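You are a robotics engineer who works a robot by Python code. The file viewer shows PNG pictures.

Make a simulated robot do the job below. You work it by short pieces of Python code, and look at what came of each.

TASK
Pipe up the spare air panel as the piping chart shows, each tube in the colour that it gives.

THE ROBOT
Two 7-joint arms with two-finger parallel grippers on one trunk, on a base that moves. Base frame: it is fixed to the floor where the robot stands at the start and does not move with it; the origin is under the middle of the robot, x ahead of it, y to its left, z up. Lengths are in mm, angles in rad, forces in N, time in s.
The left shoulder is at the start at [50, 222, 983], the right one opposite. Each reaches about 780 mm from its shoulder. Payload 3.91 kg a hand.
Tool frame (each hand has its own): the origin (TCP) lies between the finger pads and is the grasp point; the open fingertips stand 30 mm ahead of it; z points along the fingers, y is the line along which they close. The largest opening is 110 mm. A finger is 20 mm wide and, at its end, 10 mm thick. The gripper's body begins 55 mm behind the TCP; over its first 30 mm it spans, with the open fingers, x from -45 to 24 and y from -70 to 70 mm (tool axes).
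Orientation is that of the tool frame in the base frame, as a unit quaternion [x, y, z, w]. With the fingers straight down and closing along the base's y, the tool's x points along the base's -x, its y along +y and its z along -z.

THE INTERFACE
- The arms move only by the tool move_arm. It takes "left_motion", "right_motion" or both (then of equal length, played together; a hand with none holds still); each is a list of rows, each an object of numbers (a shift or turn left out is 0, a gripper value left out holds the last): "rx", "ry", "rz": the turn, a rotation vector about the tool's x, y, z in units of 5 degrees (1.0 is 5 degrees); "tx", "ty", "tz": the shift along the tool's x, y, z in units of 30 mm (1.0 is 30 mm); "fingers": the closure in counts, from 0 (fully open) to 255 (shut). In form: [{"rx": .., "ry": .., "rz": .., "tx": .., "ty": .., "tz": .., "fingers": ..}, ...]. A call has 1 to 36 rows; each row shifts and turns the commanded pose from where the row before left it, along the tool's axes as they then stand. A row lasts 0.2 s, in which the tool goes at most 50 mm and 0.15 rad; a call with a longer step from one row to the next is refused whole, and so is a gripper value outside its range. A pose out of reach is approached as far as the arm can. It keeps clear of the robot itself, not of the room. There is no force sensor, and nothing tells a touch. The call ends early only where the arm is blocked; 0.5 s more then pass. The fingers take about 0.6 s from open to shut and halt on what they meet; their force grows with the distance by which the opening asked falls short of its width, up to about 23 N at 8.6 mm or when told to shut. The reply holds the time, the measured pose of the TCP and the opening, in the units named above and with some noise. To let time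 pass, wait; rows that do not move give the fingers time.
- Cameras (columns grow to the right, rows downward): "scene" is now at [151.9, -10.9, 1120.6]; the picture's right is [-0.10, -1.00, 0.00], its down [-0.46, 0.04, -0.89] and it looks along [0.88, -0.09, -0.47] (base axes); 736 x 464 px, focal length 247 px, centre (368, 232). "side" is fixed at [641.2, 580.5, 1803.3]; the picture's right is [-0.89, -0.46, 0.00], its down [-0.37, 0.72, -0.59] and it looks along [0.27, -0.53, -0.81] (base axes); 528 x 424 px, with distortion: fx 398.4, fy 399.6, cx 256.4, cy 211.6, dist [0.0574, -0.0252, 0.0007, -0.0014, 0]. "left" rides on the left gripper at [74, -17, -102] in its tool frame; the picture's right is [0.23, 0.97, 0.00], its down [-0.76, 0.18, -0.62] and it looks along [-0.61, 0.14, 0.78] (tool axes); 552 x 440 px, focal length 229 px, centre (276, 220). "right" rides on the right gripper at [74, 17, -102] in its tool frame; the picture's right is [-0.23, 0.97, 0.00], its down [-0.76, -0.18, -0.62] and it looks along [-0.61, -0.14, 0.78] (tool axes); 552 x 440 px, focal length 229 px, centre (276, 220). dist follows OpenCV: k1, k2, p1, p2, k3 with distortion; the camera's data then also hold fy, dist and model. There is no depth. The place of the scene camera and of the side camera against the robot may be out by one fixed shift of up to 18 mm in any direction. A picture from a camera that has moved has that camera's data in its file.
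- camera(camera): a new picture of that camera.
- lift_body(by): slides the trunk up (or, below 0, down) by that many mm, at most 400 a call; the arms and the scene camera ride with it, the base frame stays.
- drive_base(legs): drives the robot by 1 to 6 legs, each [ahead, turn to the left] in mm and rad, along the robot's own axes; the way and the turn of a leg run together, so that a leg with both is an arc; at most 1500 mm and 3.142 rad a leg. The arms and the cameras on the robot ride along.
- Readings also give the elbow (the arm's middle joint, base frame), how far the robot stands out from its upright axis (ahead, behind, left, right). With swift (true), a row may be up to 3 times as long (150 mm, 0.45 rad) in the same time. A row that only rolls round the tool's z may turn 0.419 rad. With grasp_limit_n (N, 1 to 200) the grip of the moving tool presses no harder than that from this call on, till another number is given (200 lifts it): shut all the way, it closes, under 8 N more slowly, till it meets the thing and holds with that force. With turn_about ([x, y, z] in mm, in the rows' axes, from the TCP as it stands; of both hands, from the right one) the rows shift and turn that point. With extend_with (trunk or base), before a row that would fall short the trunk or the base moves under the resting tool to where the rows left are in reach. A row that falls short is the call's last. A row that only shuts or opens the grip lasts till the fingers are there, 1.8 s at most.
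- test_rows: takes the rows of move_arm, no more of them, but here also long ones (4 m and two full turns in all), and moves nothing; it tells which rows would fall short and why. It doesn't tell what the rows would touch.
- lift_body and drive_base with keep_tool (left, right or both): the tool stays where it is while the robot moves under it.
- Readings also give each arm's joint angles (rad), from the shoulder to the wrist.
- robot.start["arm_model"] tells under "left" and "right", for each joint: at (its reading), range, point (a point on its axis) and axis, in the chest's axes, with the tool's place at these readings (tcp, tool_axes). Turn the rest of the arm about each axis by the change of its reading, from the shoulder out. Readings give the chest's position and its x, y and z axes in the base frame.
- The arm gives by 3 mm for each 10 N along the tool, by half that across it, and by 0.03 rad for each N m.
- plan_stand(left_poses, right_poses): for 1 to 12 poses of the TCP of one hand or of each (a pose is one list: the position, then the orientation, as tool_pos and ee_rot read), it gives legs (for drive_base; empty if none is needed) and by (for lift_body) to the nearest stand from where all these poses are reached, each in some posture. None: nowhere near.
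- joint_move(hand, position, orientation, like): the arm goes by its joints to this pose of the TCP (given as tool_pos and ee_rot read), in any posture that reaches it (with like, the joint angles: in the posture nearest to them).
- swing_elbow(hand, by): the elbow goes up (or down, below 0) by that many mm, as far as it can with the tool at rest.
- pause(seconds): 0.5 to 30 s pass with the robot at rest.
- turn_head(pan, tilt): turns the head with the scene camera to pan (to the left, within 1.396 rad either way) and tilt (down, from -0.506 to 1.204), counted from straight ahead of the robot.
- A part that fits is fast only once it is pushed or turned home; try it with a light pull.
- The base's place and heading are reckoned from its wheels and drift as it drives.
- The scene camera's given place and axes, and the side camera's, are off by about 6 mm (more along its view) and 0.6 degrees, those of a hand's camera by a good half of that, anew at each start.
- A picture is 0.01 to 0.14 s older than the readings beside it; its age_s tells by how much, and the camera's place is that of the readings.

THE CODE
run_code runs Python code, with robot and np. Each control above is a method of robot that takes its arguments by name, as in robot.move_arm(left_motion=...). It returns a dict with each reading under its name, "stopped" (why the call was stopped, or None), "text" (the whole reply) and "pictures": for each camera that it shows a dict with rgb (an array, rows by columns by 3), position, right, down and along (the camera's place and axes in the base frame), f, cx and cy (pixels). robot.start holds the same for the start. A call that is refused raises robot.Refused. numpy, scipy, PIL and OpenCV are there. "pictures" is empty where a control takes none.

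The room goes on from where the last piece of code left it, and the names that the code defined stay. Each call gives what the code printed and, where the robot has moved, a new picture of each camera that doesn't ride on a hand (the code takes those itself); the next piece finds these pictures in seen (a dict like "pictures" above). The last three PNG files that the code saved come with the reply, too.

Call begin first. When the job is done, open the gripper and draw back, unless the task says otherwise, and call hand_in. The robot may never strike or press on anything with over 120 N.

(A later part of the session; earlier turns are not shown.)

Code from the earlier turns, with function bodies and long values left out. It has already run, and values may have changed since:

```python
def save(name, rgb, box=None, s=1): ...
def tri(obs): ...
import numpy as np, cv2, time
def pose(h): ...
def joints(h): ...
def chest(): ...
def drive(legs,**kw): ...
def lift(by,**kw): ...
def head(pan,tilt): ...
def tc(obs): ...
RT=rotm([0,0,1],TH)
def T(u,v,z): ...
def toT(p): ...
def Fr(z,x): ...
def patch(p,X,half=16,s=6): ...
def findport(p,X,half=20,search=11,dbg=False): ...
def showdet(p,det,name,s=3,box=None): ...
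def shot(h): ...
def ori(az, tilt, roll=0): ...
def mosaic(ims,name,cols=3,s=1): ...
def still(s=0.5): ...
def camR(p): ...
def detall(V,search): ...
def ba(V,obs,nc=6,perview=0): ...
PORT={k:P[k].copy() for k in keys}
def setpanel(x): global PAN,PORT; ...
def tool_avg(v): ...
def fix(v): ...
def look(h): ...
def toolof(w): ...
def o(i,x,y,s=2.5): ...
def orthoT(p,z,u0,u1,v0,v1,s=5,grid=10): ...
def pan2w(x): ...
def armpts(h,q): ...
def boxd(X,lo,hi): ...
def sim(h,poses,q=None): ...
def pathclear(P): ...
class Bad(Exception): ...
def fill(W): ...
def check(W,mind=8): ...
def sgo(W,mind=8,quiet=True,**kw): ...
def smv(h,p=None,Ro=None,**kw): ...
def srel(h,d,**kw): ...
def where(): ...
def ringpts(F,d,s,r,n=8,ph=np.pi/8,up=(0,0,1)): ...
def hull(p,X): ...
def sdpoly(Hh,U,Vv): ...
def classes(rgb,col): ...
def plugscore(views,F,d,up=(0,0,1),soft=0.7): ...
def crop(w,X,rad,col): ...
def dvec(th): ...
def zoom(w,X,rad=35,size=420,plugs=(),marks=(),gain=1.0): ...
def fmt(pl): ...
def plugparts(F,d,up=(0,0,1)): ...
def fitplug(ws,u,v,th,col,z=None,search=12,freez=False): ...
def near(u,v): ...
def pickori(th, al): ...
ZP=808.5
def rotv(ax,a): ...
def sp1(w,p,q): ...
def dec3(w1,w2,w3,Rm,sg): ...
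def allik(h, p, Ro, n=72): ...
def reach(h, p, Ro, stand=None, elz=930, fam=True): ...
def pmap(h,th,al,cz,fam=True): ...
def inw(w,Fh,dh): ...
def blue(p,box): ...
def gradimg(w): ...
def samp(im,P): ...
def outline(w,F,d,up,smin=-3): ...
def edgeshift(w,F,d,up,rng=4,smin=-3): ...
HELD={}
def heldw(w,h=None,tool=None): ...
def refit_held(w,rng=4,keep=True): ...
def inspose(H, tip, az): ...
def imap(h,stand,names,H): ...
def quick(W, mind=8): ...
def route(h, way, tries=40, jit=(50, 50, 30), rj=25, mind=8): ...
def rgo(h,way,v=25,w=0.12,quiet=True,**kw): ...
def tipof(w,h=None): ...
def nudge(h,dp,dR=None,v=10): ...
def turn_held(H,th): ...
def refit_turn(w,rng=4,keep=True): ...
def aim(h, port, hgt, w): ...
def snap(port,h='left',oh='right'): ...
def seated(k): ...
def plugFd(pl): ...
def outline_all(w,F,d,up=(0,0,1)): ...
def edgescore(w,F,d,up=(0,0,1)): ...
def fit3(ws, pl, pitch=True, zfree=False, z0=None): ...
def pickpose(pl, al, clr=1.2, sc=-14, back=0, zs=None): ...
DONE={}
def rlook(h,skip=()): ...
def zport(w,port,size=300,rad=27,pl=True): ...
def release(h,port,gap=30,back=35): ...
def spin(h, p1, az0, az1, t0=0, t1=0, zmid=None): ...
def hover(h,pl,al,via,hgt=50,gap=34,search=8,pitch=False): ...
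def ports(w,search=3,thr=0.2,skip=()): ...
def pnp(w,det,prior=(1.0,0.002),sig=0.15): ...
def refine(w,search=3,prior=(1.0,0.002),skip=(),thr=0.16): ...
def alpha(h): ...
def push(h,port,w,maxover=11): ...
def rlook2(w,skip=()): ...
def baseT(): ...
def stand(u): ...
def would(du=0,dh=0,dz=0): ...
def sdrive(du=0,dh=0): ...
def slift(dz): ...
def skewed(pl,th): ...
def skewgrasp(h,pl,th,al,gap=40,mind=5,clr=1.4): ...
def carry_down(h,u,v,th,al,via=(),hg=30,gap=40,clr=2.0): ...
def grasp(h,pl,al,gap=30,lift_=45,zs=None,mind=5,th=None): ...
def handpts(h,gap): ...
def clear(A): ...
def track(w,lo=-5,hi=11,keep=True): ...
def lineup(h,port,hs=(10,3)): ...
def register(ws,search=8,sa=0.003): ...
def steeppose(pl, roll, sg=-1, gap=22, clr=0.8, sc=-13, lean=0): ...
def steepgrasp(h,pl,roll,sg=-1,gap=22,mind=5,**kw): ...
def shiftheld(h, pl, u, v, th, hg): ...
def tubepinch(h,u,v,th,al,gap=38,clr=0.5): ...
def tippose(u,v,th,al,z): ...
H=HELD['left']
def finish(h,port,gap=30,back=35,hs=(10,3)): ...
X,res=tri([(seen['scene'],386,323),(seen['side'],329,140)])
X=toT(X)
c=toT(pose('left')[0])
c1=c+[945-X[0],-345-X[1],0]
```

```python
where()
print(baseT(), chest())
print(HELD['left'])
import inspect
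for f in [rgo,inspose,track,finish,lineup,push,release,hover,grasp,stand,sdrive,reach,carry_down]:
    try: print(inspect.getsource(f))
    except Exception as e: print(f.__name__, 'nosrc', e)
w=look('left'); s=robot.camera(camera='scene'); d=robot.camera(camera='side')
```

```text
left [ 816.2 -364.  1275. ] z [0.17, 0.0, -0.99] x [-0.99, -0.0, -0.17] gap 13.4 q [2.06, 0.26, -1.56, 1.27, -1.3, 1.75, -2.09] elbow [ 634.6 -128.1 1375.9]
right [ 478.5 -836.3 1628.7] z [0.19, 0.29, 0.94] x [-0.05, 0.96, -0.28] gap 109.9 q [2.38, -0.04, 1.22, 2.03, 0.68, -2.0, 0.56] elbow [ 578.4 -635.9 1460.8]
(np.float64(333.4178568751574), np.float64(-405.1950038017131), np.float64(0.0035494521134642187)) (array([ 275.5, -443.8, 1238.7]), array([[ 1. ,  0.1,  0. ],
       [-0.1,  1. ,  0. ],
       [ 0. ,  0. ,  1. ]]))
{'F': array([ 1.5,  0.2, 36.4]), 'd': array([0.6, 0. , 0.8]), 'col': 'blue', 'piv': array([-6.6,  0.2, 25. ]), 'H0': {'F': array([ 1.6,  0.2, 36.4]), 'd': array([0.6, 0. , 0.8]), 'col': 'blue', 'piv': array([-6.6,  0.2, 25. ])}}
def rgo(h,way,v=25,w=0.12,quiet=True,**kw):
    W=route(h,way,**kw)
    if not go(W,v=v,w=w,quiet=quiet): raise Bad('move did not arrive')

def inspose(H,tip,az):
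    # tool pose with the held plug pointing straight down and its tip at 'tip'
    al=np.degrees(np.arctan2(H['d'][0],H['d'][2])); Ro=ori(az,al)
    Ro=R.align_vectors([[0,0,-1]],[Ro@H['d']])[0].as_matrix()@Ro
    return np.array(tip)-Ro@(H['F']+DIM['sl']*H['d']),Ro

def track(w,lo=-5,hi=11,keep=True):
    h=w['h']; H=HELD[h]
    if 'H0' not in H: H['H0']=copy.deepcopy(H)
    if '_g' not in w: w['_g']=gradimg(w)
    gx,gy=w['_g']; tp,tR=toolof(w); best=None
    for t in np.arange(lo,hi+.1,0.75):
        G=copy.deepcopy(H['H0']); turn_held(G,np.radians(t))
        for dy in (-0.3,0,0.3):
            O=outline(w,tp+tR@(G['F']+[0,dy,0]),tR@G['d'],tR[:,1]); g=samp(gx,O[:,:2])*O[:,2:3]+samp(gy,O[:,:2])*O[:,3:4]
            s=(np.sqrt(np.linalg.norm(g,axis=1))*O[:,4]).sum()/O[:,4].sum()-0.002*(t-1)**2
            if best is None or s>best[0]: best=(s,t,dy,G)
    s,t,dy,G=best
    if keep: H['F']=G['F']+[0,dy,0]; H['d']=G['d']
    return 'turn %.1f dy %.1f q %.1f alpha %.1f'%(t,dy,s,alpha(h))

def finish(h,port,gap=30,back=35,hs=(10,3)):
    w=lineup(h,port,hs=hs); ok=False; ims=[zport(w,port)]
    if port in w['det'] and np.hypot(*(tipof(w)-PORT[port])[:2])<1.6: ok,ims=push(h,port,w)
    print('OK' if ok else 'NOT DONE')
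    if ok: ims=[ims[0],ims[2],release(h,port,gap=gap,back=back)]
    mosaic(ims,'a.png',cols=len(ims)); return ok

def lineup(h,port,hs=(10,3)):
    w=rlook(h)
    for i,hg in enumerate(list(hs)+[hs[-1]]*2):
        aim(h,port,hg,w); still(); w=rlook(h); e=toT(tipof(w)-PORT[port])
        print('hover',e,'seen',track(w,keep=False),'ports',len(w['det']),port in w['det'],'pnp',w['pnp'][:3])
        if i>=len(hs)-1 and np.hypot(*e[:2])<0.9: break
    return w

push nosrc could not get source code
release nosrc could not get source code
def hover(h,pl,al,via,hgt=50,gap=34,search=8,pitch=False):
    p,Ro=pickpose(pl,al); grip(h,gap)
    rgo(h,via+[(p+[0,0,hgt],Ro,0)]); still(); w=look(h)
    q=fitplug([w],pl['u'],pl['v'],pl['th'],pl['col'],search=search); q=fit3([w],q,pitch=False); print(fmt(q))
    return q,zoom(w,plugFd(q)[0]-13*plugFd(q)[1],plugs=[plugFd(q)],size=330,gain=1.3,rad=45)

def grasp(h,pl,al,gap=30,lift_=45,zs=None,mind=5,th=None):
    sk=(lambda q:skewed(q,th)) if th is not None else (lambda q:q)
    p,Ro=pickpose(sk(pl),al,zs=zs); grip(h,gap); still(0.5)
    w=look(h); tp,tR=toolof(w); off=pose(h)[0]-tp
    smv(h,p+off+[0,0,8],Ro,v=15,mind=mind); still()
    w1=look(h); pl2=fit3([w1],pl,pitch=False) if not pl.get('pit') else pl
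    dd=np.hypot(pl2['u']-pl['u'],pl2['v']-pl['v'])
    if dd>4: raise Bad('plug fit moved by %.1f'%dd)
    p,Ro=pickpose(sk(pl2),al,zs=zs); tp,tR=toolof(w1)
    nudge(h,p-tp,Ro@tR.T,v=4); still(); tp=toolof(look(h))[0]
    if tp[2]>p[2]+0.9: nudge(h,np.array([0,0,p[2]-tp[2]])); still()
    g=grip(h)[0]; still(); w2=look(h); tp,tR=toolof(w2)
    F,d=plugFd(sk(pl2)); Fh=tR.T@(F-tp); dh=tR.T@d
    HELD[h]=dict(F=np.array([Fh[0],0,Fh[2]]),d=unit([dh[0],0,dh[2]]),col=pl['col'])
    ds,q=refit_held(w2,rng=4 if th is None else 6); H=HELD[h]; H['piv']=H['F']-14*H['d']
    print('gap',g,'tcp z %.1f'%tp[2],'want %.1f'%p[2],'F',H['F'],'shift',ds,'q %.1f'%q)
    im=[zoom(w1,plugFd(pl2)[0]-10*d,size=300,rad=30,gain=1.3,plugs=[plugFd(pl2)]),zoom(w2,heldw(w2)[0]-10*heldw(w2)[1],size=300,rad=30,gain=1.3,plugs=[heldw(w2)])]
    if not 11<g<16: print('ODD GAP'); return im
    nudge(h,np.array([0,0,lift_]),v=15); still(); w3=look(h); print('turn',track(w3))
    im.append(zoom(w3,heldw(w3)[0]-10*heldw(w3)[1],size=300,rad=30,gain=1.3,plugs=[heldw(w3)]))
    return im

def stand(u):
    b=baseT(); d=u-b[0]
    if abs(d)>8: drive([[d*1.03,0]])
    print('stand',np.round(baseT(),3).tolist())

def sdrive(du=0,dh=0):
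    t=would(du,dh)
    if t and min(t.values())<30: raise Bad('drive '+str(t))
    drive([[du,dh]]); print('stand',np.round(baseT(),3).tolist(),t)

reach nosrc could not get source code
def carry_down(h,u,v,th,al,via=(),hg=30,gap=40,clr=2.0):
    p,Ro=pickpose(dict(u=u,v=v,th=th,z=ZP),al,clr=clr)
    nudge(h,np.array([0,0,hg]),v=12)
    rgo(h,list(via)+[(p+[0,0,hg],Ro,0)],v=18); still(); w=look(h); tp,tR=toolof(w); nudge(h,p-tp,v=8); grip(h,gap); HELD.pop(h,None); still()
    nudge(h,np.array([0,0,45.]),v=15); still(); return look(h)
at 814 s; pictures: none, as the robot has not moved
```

```python
print(type(s), s.keys() if hasattr(s,'keys') else '')
from PIL import Image
Image.fromarray(seen['scene']['rgb']).resize((1472,928)).save('b.png')
Image.fromarray(seen['side']['rgb']).resize((1320,1060)).save('c.png')
Image.fromarray(w['rgb']).resize((1104,880)).save('a.png')
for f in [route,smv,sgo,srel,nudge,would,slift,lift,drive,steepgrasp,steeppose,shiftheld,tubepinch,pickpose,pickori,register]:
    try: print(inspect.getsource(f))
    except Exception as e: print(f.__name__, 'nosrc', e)
```

```text
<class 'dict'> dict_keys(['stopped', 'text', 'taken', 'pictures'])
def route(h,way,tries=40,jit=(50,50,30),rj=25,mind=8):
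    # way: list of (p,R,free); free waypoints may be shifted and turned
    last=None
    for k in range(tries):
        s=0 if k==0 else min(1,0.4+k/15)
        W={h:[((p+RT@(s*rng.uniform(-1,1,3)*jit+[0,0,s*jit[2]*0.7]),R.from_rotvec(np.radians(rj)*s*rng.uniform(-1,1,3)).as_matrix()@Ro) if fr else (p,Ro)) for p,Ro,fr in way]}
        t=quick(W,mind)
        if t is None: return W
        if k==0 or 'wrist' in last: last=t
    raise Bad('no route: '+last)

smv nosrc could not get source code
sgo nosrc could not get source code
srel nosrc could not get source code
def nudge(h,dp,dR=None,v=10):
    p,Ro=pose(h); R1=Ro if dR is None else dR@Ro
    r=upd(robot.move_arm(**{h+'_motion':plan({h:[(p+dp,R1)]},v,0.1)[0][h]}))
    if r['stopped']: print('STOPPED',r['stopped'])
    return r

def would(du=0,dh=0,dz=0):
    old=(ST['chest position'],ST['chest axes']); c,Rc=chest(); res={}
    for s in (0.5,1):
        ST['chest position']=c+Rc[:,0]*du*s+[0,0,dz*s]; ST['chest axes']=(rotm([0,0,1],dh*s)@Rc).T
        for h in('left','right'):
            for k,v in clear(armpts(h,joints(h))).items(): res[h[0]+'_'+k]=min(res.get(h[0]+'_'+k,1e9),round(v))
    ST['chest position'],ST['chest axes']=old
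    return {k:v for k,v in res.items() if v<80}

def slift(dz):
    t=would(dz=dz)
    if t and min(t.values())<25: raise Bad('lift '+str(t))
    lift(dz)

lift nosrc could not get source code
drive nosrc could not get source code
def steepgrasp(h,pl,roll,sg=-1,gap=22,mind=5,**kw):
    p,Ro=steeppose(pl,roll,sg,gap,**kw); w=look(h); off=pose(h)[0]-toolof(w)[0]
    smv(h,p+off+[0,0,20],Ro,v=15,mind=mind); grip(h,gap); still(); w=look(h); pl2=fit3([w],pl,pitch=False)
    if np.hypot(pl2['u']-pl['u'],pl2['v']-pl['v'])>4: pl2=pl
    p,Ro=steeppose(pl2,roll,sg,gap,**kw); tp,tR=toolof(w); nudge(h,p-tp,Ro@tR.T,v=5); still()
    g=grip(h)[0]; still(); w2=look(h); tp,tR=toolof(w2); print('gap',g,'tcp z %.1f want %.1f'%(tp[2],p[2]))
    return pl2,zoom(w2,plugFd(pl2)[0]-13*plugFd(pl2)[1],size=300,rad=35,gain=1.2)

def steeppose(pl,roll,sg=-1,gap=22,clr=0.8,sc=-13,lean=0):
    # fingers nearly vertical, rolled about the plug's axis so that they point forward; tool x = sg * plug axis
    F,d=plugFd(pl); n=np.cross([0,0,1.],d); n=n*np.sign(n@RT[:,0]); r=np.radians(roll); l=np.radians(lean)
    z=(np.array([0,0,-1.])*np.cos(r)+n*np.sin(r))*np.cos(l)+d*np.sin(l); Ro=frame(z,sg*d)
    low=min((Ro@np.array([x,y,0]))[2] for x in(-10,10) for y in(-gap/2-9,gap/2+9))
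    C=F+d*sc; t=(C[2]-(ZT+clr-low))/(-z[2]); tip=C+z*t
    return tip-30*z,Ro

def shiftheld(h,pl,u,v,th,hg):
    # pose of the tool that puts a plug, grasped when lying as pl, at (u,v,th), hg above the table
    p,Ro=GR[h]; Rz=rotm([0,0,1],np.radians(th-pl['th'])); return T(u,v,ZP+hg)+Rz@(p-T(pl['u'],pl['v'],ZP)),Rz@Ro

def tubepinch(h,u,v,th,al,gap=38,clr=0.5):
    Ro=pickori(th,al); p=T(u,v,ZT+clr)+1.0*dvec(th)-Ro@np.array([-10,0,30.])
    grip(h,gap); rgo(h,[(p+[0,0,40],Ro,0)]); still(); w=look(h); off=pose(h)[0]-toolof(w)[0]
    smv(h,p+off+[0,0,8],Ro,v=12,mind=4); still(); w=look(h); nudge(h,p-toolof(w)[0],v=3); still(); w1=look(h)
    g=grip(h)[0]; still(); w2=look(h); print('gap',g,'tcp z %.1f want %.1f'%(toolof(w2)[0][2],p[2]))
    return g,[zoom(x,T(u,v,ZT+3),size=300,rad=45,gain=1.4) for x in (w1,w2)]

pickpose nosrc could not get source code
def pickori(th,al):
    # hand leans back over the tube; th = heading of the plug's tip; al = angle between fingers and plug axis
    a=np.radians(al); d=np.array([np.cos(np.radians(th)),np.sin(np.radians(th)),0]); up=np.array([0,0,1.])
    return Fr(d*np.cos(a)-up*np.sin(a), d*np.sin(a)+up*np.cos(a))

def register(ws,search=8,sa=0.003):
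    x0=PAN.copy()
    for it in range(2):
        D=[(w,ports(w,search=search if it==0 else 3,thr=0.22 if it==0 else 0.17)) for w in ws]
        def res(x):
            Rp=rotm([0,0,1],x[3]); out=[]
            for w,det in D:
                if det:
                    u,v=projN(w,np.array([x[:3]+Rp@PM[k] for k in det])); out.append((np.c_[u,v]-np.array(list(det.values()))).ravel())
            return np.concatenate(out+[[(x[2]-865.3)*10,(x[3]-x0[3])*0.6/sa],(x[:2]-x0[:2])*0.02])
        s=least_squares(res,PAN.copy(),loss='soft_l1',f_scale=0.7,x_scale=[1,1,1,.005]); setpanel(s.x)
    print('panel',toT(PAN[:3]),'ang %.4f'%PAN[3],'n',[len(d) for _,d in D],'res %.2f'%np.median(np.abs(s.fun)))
at 814 s; pictures: b.png, c.png, a.png
```

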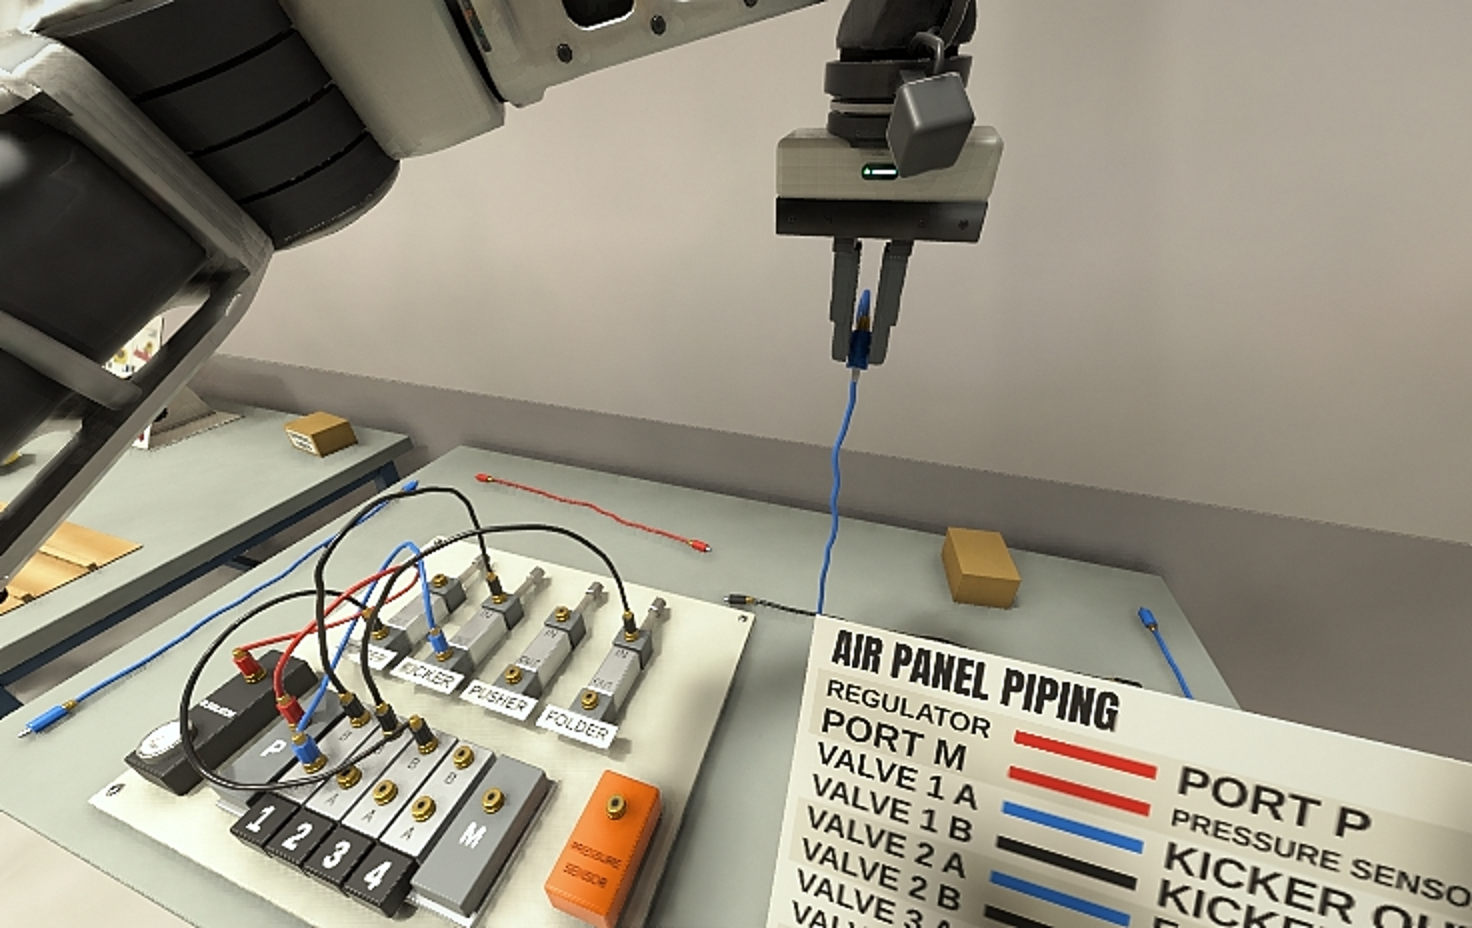

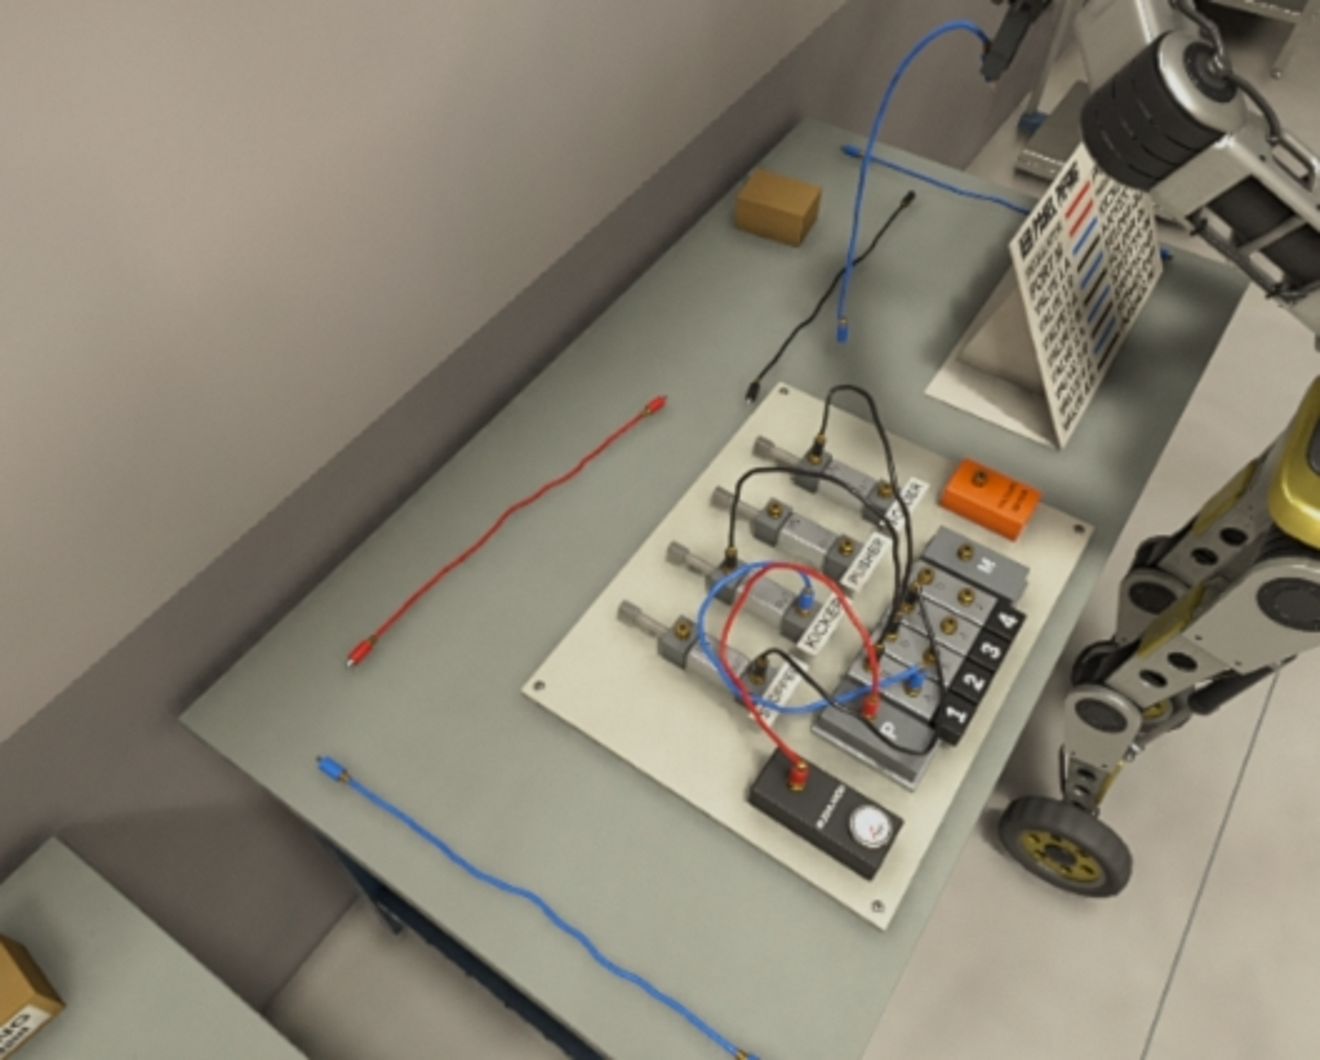

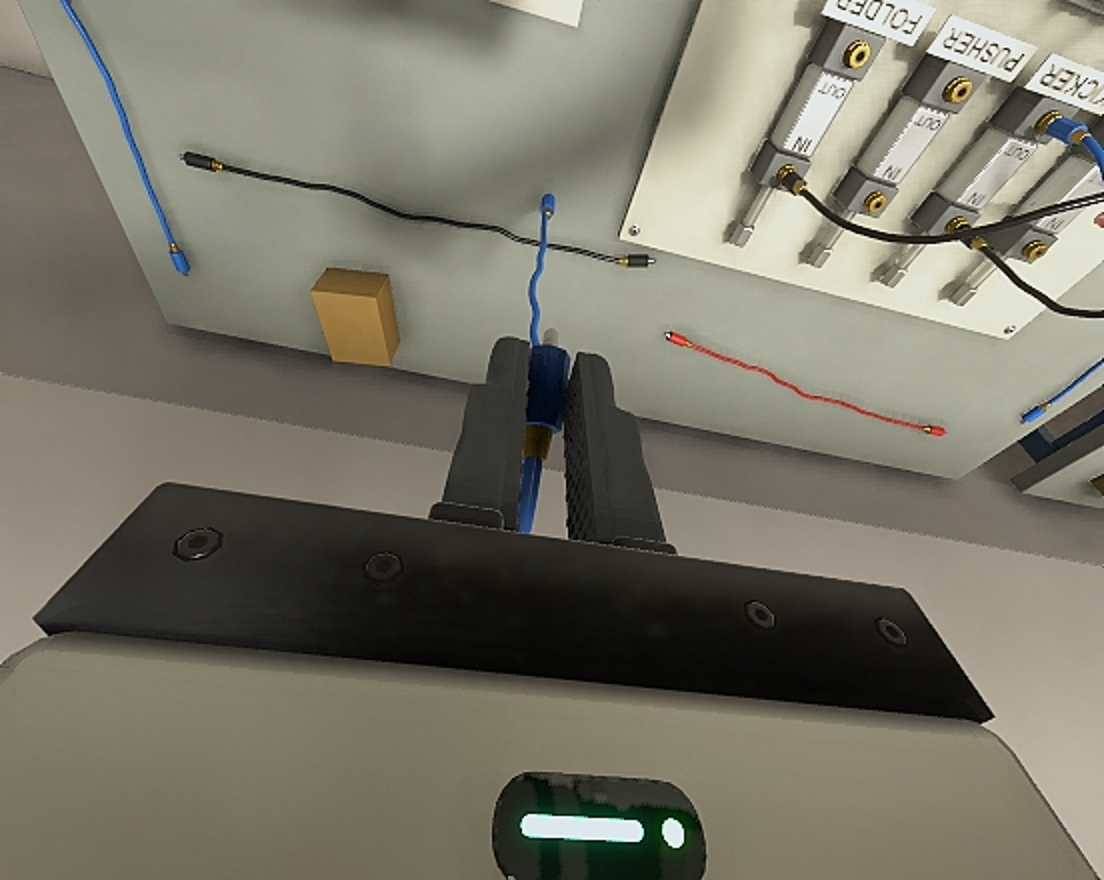

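```python
h='left'
rgo(h,[(T(835,-335,1275),ori(0,10),0)],v=15)
sdrive(-48)
still(1.0)
where()
H=HELD[h]
for az in (30,45,60):
    p,Ro=inspose(H,PORT['4A']+[0,0,50],az)
    way=[(T(805,-325,1275),ori(0,10),0),(T(785,-305,1225),ori(5,12),0),(T(740,-260,1150),ori(15,18),0),(T(680,-170,1060),ori(az*0.8,28),1),(p,Ro,0)]
    try:
        route(h,way); print(az,'ok')
    except Bad as e: print(az,e)
```

```text
base [229.4, -438.0, -0.134] None stands [538.0, 293.0, 355.0, 539.0]
stand [285.891, -401.686, -0.002] {}
left [ 787.3 -334.4 1272.9] z [0.18, 0.0, -0.98] x [-0.98, 0.01, -0.18] gap 13.4 q [2.05, 0.31, -1.56, 1.24, -1.33, 1.76, -2.19] elbow [ 588.1 -112.3 1373.9]
right [ 429.5 -836.5 1629.1] z [0.19, 0.29, 0.94] x [-0.05, 0.96, -0.28] gap 109.9 q [2.38, -0.04, 1.22, 2.03, 0.68, -2.0, 0.56] elbow [ 532.  -634.1 1460.7]
30 no route: wrist distance 221
45 ok
60 ok
at 820 s; pictures: scene, side
```

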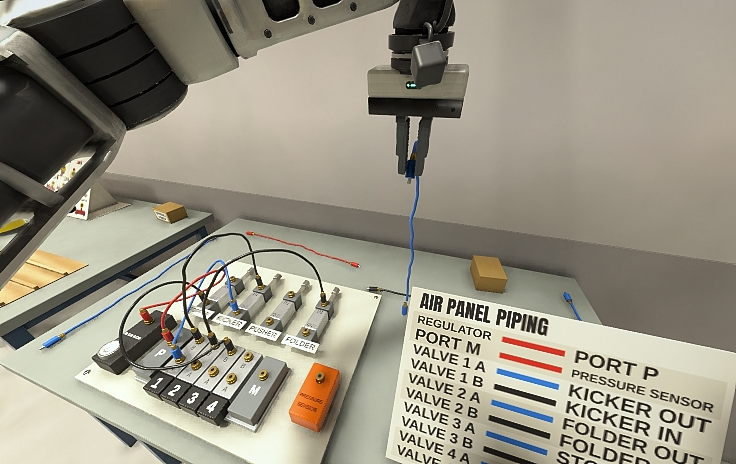

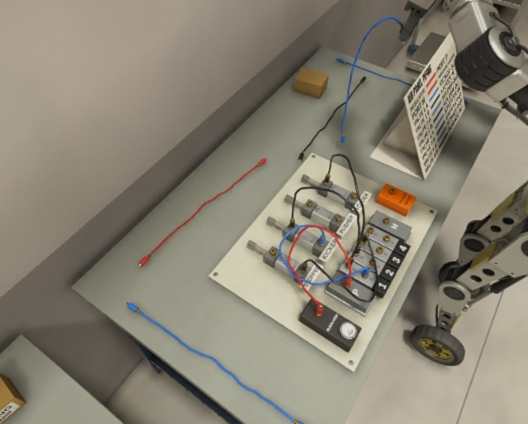

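```python
rgo(h,[(T(812,-325,1272),ori(0,10),0)],v=10); still(1.0)
rgo(h,[(T(800,-312,1228),ori(3,12),0),(T(765,-280,1180),ori(10,16),0)],v=10); still(0.8)
w=look(h); Image.fromarray(w['rgb']).resize((1104,880)).save('a.png')
```

```text
at 828 s; pictures: scene, side, a.png
```

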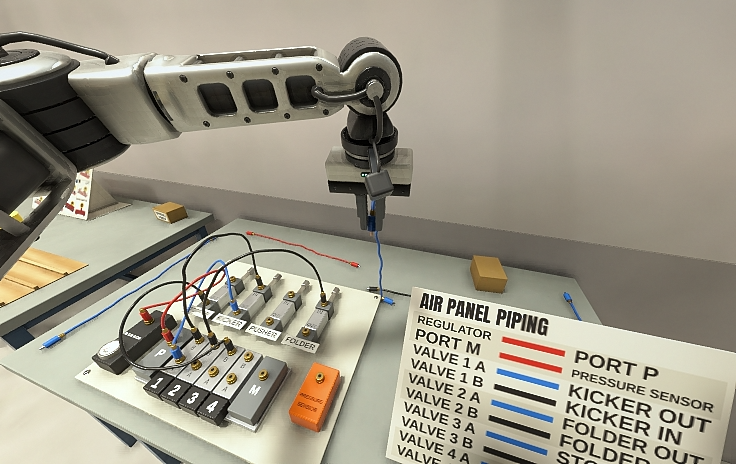

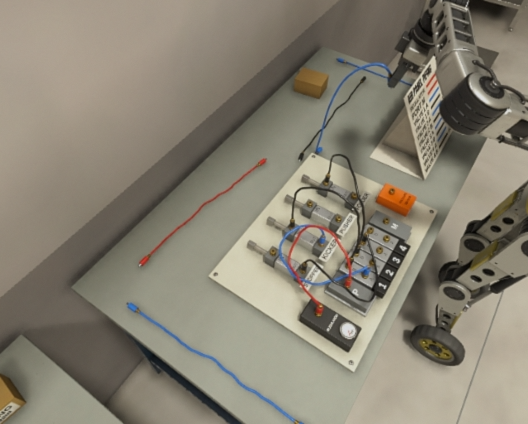

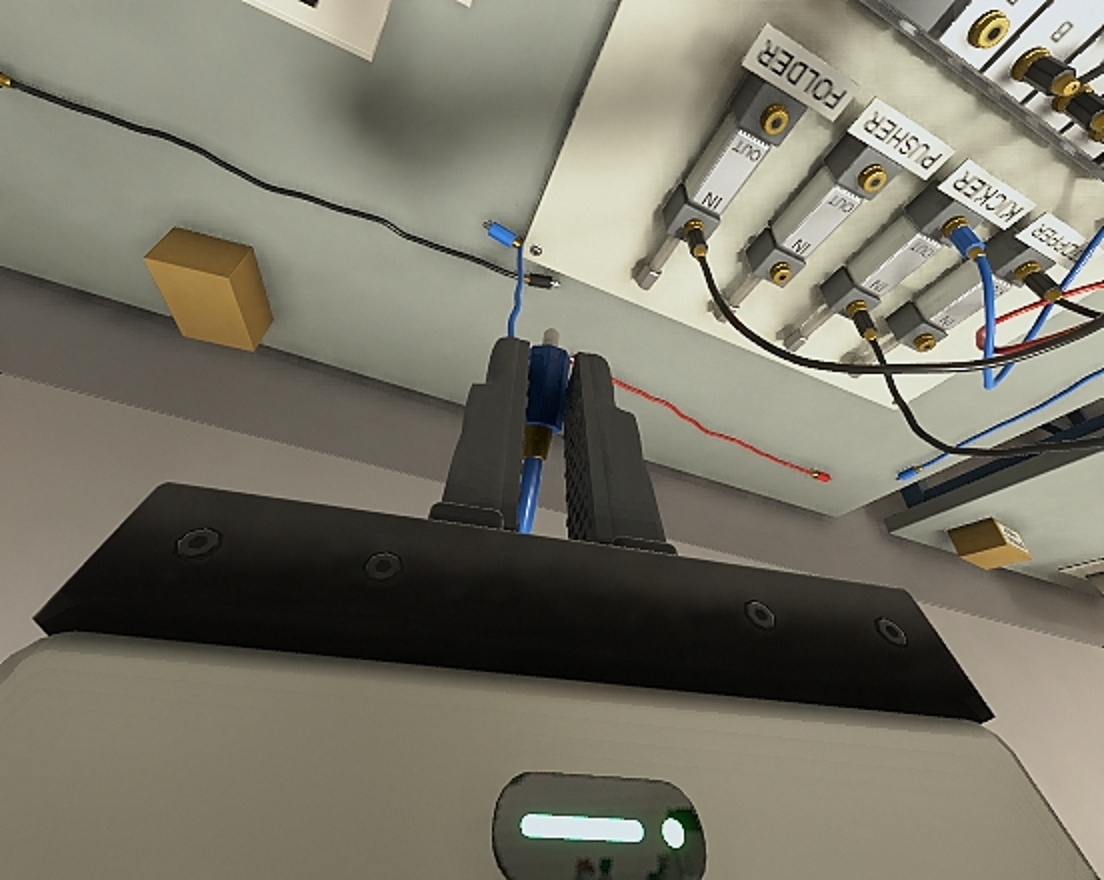

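```python
H=HELD[h]; az=45
p,Ro=inspose(H,PORT['4A']+[0,0,55],az)
rgo(h,[(T(725,-240,1120),ori(20,20),0),(T(670,-165,1045),ori(az*0.8,28),1),(p,Ro,0)],v=14,jit=(20,20,15),rj=10); still(0.8)
w=look(h); register([w],search=20,sa=0.02); w=rlook(h); print(track(w)); print(w['det'].keys())
mosaic([zport(w,'4A'),zoom(w,heldw(w)[0]-10*heldw(w)[1],size=300,rad=30,gain=1.3,plugs=[heldw(w)])],'b.png',cols=2)
Image.fromarray(w['rgb']).resize((1104,880)).save('a.png')
```

```text
Traceback (most recent call last):
  File "code124", line 3, in <module>
    rgo(h,[(T(725,-240,1120),ori(20,20),0),(T(670,-165,1045),ori(az*0.8,28),1),(p,Ro,0)],v=14,jit=(20,20,15),rj=10); still(0.8)
    ~~~^^^^^^^^^^^^^^^^^^^^^^^^^^^^^^^^^^^^^^^^^^^^^^^^^^^^^^^^^^^^^^^^^^^^^^^^^^^^^^^^^^^^^^^^^^^^^^^^^^^^^^^^^^^^
  File "code37", line 22, in rgo
    W=route(h,way,**kw)
  File "code37", line 20, in route
    raise Bad('no route: '+last)
Bad: no route: wrist distance 223
at 828 s; pictures: none, as the robot has not moved
```

```python
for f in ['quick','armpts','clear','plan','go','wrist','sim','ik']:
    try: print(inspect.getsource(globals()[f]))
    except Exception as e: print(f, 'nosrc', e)
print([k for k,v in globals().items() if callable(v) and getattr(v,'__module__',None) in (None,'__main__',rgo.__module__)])
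print(armpts('left',joints('left')))
print(pose('left'))
```

```text
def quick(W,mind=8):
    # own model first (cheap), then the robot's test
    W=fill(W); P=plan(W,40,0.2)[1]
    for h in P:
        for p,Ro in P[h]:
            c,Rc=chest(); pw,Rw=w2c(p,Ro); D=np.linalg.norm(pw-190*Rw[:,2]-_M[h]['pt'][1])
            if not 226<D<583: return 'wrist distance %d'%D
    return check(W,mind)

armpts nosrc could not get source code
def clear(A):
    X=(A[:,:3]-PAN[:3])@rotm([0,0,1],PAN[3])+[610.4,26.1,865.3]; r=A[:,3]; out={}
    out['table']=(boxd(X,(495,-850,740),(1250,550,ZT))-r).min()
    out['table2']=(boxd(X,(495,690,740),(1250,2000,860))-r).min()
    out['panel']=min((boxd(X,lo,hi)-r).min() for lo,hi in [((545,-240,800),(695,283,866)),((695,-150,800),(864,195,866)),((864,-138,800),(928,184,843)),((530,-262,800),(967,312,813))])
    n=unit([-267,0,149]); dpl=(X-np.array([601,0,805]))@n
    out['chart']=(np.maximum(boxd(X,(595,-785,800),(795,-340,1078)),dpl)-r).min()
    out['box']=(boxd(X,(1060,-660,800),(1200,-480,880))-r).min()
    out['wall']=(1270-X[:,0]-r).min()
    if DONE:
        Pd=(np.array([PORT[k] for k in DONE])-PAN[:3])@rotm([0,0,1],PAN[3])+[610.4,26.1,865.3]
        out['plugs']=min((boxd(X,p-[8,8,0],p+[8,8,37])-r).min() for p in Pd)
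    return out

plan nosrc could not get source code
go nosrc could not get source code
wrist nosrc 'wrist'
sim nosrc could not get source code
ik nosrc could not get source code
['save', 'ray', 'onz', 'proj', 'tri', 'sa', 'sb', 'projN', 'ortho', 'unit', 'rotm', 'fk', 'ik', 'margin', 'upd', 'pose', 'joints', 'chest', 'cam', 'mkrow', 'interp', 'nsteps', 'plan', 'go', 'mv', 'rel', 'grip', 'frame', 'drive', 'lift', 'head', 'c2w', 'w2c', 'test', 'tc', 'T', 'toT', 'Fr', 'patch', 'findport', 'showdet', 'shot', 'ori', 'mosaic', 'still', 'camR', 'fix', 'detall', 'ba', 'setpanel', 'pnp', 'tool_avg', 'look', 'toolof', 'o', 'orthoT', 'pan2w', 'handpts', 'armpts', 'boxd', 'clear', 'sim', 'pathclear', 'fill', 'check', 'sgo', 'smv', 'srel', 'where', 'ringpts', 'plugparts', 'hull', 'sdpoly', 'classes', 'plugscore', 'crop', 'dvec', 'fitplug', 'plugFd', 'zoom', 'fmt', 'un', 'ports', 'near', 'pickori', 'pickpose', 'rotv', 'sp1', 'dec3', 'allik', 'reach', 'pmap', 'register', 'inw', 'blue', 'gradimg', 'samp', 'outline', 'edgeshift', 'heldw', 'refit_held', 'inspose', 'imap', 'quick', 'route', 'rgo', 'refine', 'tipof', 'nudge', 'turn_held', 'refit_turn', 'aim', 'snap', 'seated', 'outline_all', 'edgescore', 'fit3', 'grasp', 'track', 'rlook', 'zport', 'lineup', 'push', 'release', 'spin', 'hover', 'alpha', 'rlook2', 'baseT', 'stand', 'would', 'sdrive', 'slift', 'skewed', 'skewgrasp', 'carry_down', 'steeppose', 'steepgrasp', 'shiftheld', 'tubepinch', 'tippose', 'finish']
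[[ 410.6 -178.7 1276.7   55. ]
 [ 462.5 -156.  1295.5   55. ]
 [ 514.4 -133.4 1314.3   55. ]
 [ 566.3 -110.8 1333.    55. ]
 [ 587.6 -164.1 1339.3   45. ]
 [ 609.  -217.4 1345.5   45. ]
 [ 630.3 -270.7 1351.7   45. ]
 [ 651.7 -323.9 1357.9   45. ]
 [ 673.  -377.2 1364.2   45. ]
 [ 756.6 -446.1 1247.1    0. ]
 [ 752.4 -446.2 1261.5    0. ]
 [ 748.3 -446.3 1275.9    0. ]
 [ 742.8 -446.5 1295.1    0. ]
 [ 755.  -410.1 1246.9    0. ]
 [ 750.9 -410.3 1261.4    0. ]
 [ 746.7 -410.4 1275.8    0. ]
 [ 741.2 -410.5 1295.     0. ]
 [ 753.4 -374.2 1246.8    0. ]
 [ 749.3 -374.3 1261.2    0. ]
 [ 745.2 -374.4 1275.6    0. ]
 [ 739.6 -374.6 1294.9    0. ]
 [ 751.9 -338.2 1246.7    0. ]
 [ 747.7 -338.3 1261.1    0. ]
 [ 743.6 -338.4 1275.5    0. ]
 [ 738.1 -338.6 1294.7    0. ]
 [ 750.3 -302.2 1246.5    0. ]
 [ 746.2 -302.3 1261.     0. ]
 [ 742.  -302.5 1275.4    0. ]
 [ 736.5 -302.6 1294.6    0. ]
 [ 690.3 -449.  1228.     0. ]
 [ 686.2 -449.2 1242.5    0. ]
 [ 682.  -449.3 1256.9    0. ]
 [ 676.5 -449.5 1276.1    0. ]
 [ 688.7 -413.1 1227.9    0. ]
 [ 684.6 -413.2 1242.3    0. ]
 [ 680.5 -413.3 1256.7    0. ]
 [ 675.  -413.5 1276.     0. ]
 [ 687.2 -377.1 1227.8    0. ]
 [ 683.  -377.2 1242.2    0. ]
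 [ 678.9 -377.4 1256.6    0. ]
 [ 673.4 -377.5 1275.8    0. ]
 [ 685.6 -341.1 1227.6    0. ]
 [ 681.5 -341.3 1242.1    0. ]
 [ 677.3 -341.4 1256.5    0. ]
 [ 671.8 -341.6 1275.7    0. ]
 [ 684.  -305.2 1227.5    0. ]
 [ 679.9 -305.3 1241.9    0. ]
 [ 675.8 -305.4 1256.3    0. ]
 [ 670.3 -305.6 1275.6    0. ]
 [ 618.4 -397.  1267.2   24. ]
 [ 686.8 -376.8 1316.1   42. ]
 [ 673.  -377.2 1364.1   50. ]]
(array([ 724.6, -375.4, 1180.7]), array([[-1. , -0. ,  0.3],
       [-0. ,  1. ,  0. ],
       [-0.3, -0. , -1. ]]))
at 828 s; pictures: none, as the robot has not moved
```

```python
lift(45,keep_tool='left'); where(); print(chest()[0])
p,Ro=inspose(H,PORT['4A']+[0,0,55],az)
rgo(h,[(T(725,-240,1120),ori(20,20),0),(T(675,-165,1040),ori(az*0.8,28),1),(p,Ro,0)],v=14,jit=(20,20,15),rj=10); still(0.8)
w=look(h); register([w],search=20,sa=0.02); w=rlook(h); print(track(w)); print(w['det'].keys())
mosaic([zport(w,'4A'),zoom(w,heldw(w)[0]-10*heldw(w)[1],size=300,rad=30,gain=1.3,plugs=[heldw(w)])],'b.png',cols=2)
Image.fromarray(w['rgb']).resize((1104,880)).save('a.png')
```

```text
chest [228.4, -437.8, 1239.2] None
left [ 766.3 -280.7 1180.7] z [0.27, 0.04, -0.96] x [-0.95, -0.16, -0.28] gap 13.4 q [1.95, 0.58, -1.65, 1.7, -1.51, 1.58, -1.85] elbow [ 576.   -35.9 1330.6]
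right [ 429.7 -837.  1630.5] z [0.19, 0.29, 0.94] x [-0.05, 0.96, -0.28] gap 109.9 q [2.38, -0.04, 1.21, 2.03, 0.68, -2.0, 0.56] elbow [ 532.  -634.1 1460.7]
[ 228.4 -437.8 1239.2]
Traceback (most recent call last):
  File "code126", line 3, in <module>
    rgo(h,[(T(725,-240,1120),ori(20,20),0),(T(675,-165,1040),ori(az*0.8,28),1),(p,Ro,0)],v=14,jit=(20,20,15),rj=10); still(0.8)
    ~~~^^^^^^^^^^^^^^^^^^^^^^^^^^^^^^^^^^^^^^^^^^^^^^^^^^^^^^^^^^^^^^^^^^^^^^^^^^^^^^^^^^^^^^^^^^^^^^^^^^^^^^^^^^^^
  File "code37", line 22, in rgo
    W=route(h,way,**kw)
  File "code37", line 20, in route
    raise Bad('no route: '+last)
Bad: no route: wrist distance 223
at 829 s; pictures: scene, side
```

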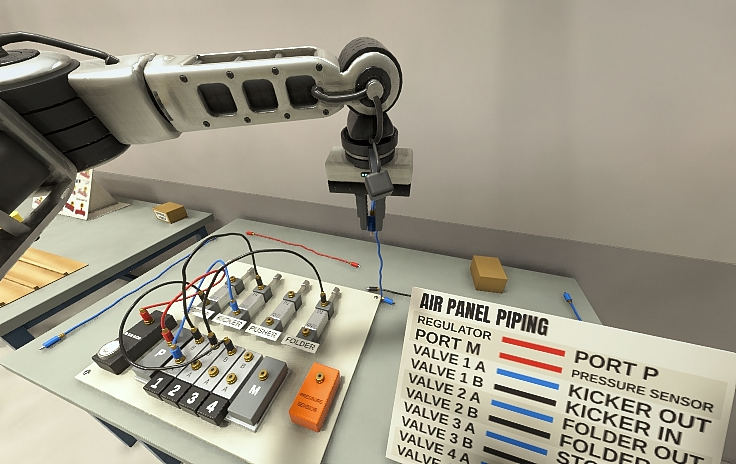

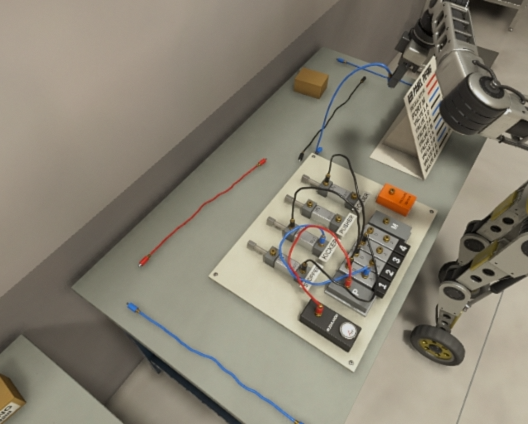

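```python
sdrive(-38); where()
p,Ro=inspose(H,PORT['4A']+[0,0,55],az)
rgo(h,[(T(705,-235,1115),ori(20,20),0),(T(670,-165,1040),ori(az*0.8,28),1),(p,Ro,0)],v=14,jit=(20,20,15),rj=10); still(0.8)
w=look(h); register([w],search=20,sa=0.02); w=rlook(h); print(track(w)); print(w['det'].keys())
mosaic([zport(w,'4A'),zoom(w,heldw(w)[0]-10*heldw(w)[1],size=300,rad=30,gain=1.3,plugs=[heldw(w)])],'b.png',cols=2)
Image.fromarray(w['rgb']).resize((1104,880)).save('a.png')
```

```text
base [191.7, -433.2, -0.136] None stands [513.0, 293.0, 429.0, 539.0]
stand [247.886, -401.7, -0.004] {}
left [ 730.5 -280.7 1181.6] z [0.27, 0.04, -0.96] x [-0.95, -0.16, -0.28] gap 13.4 q [1.94, 0.58, -1.65, 1.7, -1.51, 1.58, -1.85] elbow [ 539.3  -39.2 1335.1]
right [ 390.9 -836.7 1630.6] z [0.19, 0.28, 0.94] x [-0.05, 0.96, -0.28] gap 109.9 q [2.38, -0.04, 1.21, 2.03, 0.68, -2.0, 0.56] elbow [ 493.3 -637.3 1459.6]
panel [607.6  21.7 865.3] ang -0.1391 n [8] res 0.05
turn 1.0 dy -0.3 q 5.8 alpha 36.9
dict_keys(['M', '2A', '3A', '4A', '4B', 'PUSH_OUT', 'PUSH_IN', 'FOLD_OUT'])
at 836 s; pictures: scene, side, b.png, a.png
```

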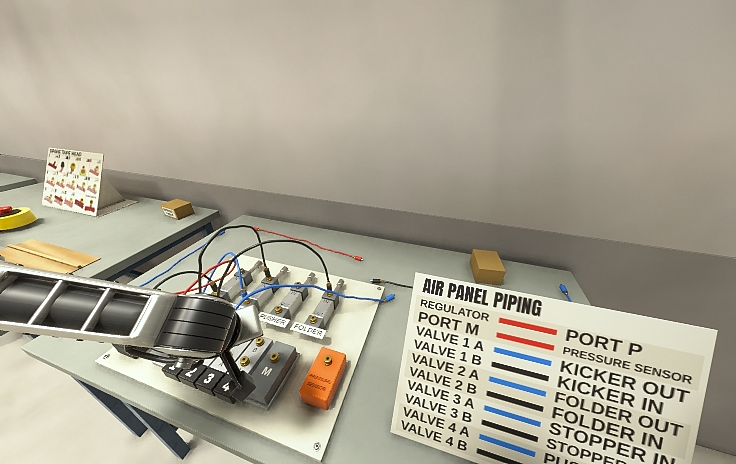

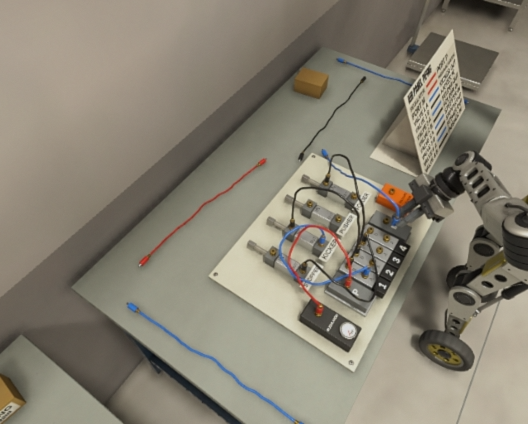

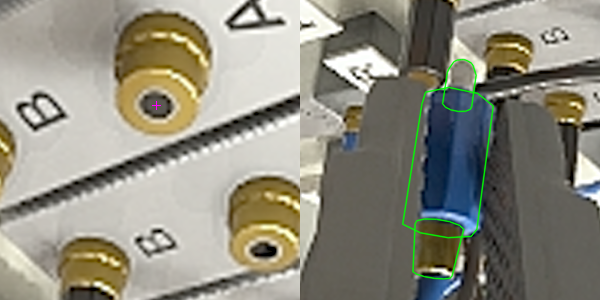

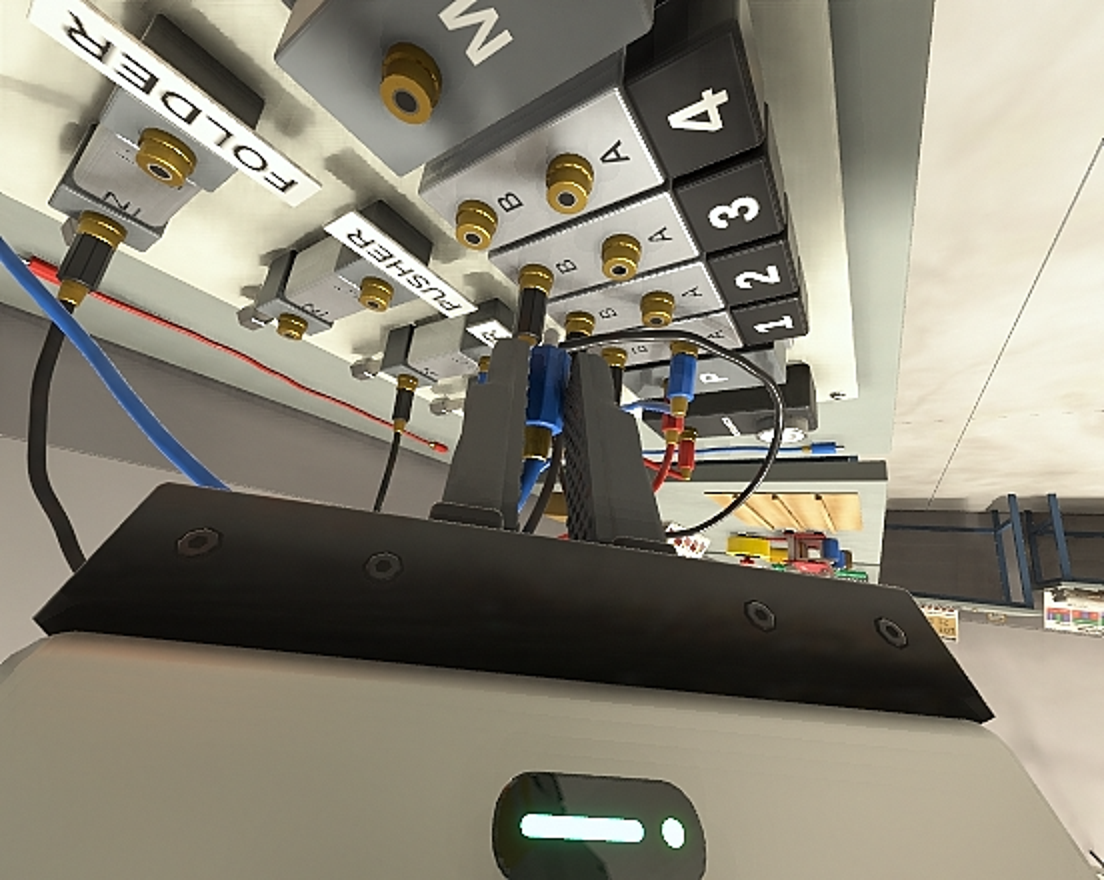

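```python
ok=finish('left','4A')
print(DONE)
```

```text
hover [-0.3 -0.1 11.3] seen turn -0.5 dy 0.0 q 6.3 alpha 36.9 ports 6 True pnp [0.1 0.2 0.5]
hover [0.5 0.4 0.6] seen turn -2.8 dy 0.0 q 5.7 alpha 36.9 ports 4 True pnp [-0.3  0.4 -0.5]
-6 [-0.1 -0.2 -3.7] 2 | -11 [-0.2 -0.3 -5.6] 2 | -15 [ 0.2 -0.1 -9.8] 2 | press [ 0.2 -0.1 -9.9] 2 | pull [ 0.  -0.2 -9.8] 2 | gap 13.4
OK
{'KICK_OUT': 'blue', '1A': 'blue', 'STOP_OUT': 'black', '3B': 'black', '1B': 'black', 'KICK_IN': 'black', 'P': 'red', 'REG': 'red', '2B': 'black', 'FOLD_IN': 'black', '4A': 'blue'}
at 850 s; pictures: scene, side, a.png
```

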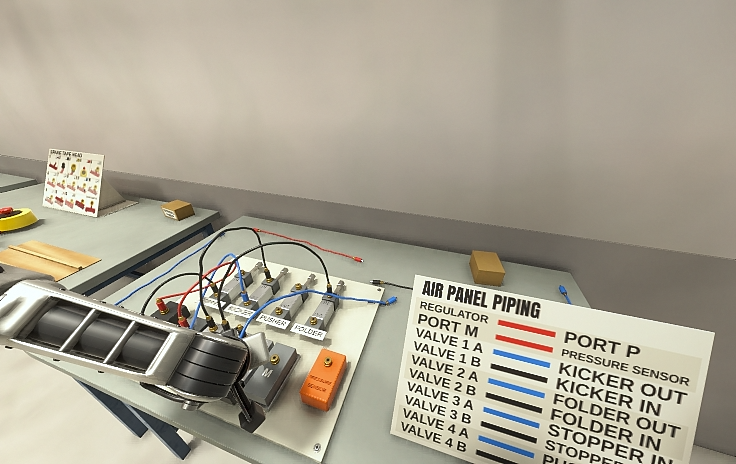

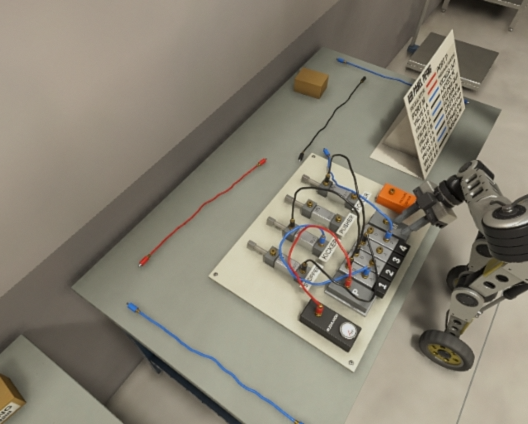

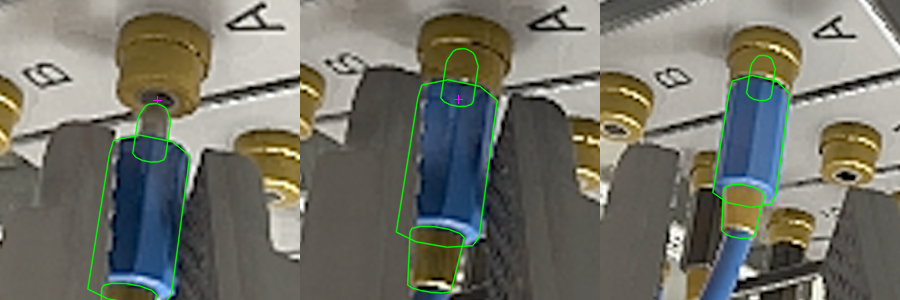

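```python
p,Ro=pose(h)
rgo(h,[(p+T(0,0,0)*0+RT@np.array([-10,-25,60.]),Ro,0),(T(660,-190,1090),ori(50,20),1),(T(760,-250,1130),ori(60,5),0)],v=20)
stand(378)
rgo(h,[(T(900,-270,1060),ori(100,-15),0)],v=22); still()
w=look(h); register([w],search=20,sa=0.02)
Image.fromarray(w['rgb']).resize((1104,880)).save('a.png')
save(orthoT(w,ZP,780,1100,-420,-100,3,50),'b.png') if False else None
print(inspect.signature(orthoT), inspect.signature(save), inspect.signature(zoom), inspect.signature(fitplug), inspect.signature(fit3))
```

```text
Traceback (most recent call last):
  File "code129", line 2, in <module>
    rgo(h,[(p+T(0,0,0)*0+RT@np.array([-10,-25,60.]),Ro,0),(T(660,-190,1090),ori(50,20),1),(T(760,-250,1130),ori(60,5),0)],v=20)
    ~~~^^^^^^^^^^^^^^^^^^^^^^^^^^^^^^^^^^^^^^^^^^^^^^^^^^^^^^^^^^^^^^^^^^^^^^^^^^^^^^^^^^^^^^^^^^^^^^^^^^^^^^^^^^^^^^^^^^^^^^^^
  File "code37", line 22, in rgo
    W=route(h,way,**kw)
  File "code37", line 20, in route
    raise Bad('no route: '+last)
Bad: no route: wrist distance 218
at 850 s; pictures: none, as the robot has not moved
```

```python
where()
p,Ro=pose(h)
rgo(h,[(p+RT@np.array([5,-25,50.]),ori(45,30),0),(T(670,-190,1080),ori(50,15),1),(T(760,-250,1130),ori(60,5),0)],v=20)
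stand(378)
rgo(h,[(T(900,-270,1060),ori(100,-15),0)],v=22); still()
w=look(h); register([w],search=20,sa=0.02)
Image.fromarray(w['rgb']).resize((1104,880)).save('a.png')
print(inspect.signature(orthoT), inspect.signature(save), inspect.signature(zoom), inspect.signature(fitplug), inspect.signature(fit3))
```

```text
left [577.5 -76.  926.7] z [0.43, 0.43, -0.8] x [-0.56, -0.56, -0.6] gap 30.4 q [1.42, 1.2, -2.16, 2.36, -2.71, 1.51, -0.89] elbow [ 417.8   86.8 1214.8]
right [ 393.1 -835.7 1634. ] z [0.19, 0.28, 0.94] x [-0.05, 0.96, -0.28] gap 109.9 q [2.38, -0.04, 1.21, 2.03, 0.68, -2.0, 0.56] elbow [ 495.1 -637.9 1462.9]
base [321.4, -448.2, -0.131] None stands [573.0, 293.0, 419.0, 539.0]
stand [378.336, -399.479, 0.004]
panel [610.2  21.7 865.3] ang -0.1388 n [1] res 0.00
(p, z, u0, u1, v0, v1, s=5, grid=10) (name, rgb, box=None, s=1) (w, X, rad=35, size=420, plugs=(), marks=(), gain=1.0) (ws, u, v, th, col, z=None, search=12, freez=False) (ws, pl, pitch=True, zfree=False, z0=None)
at 859 s; pictures: scene, side, a.png
```

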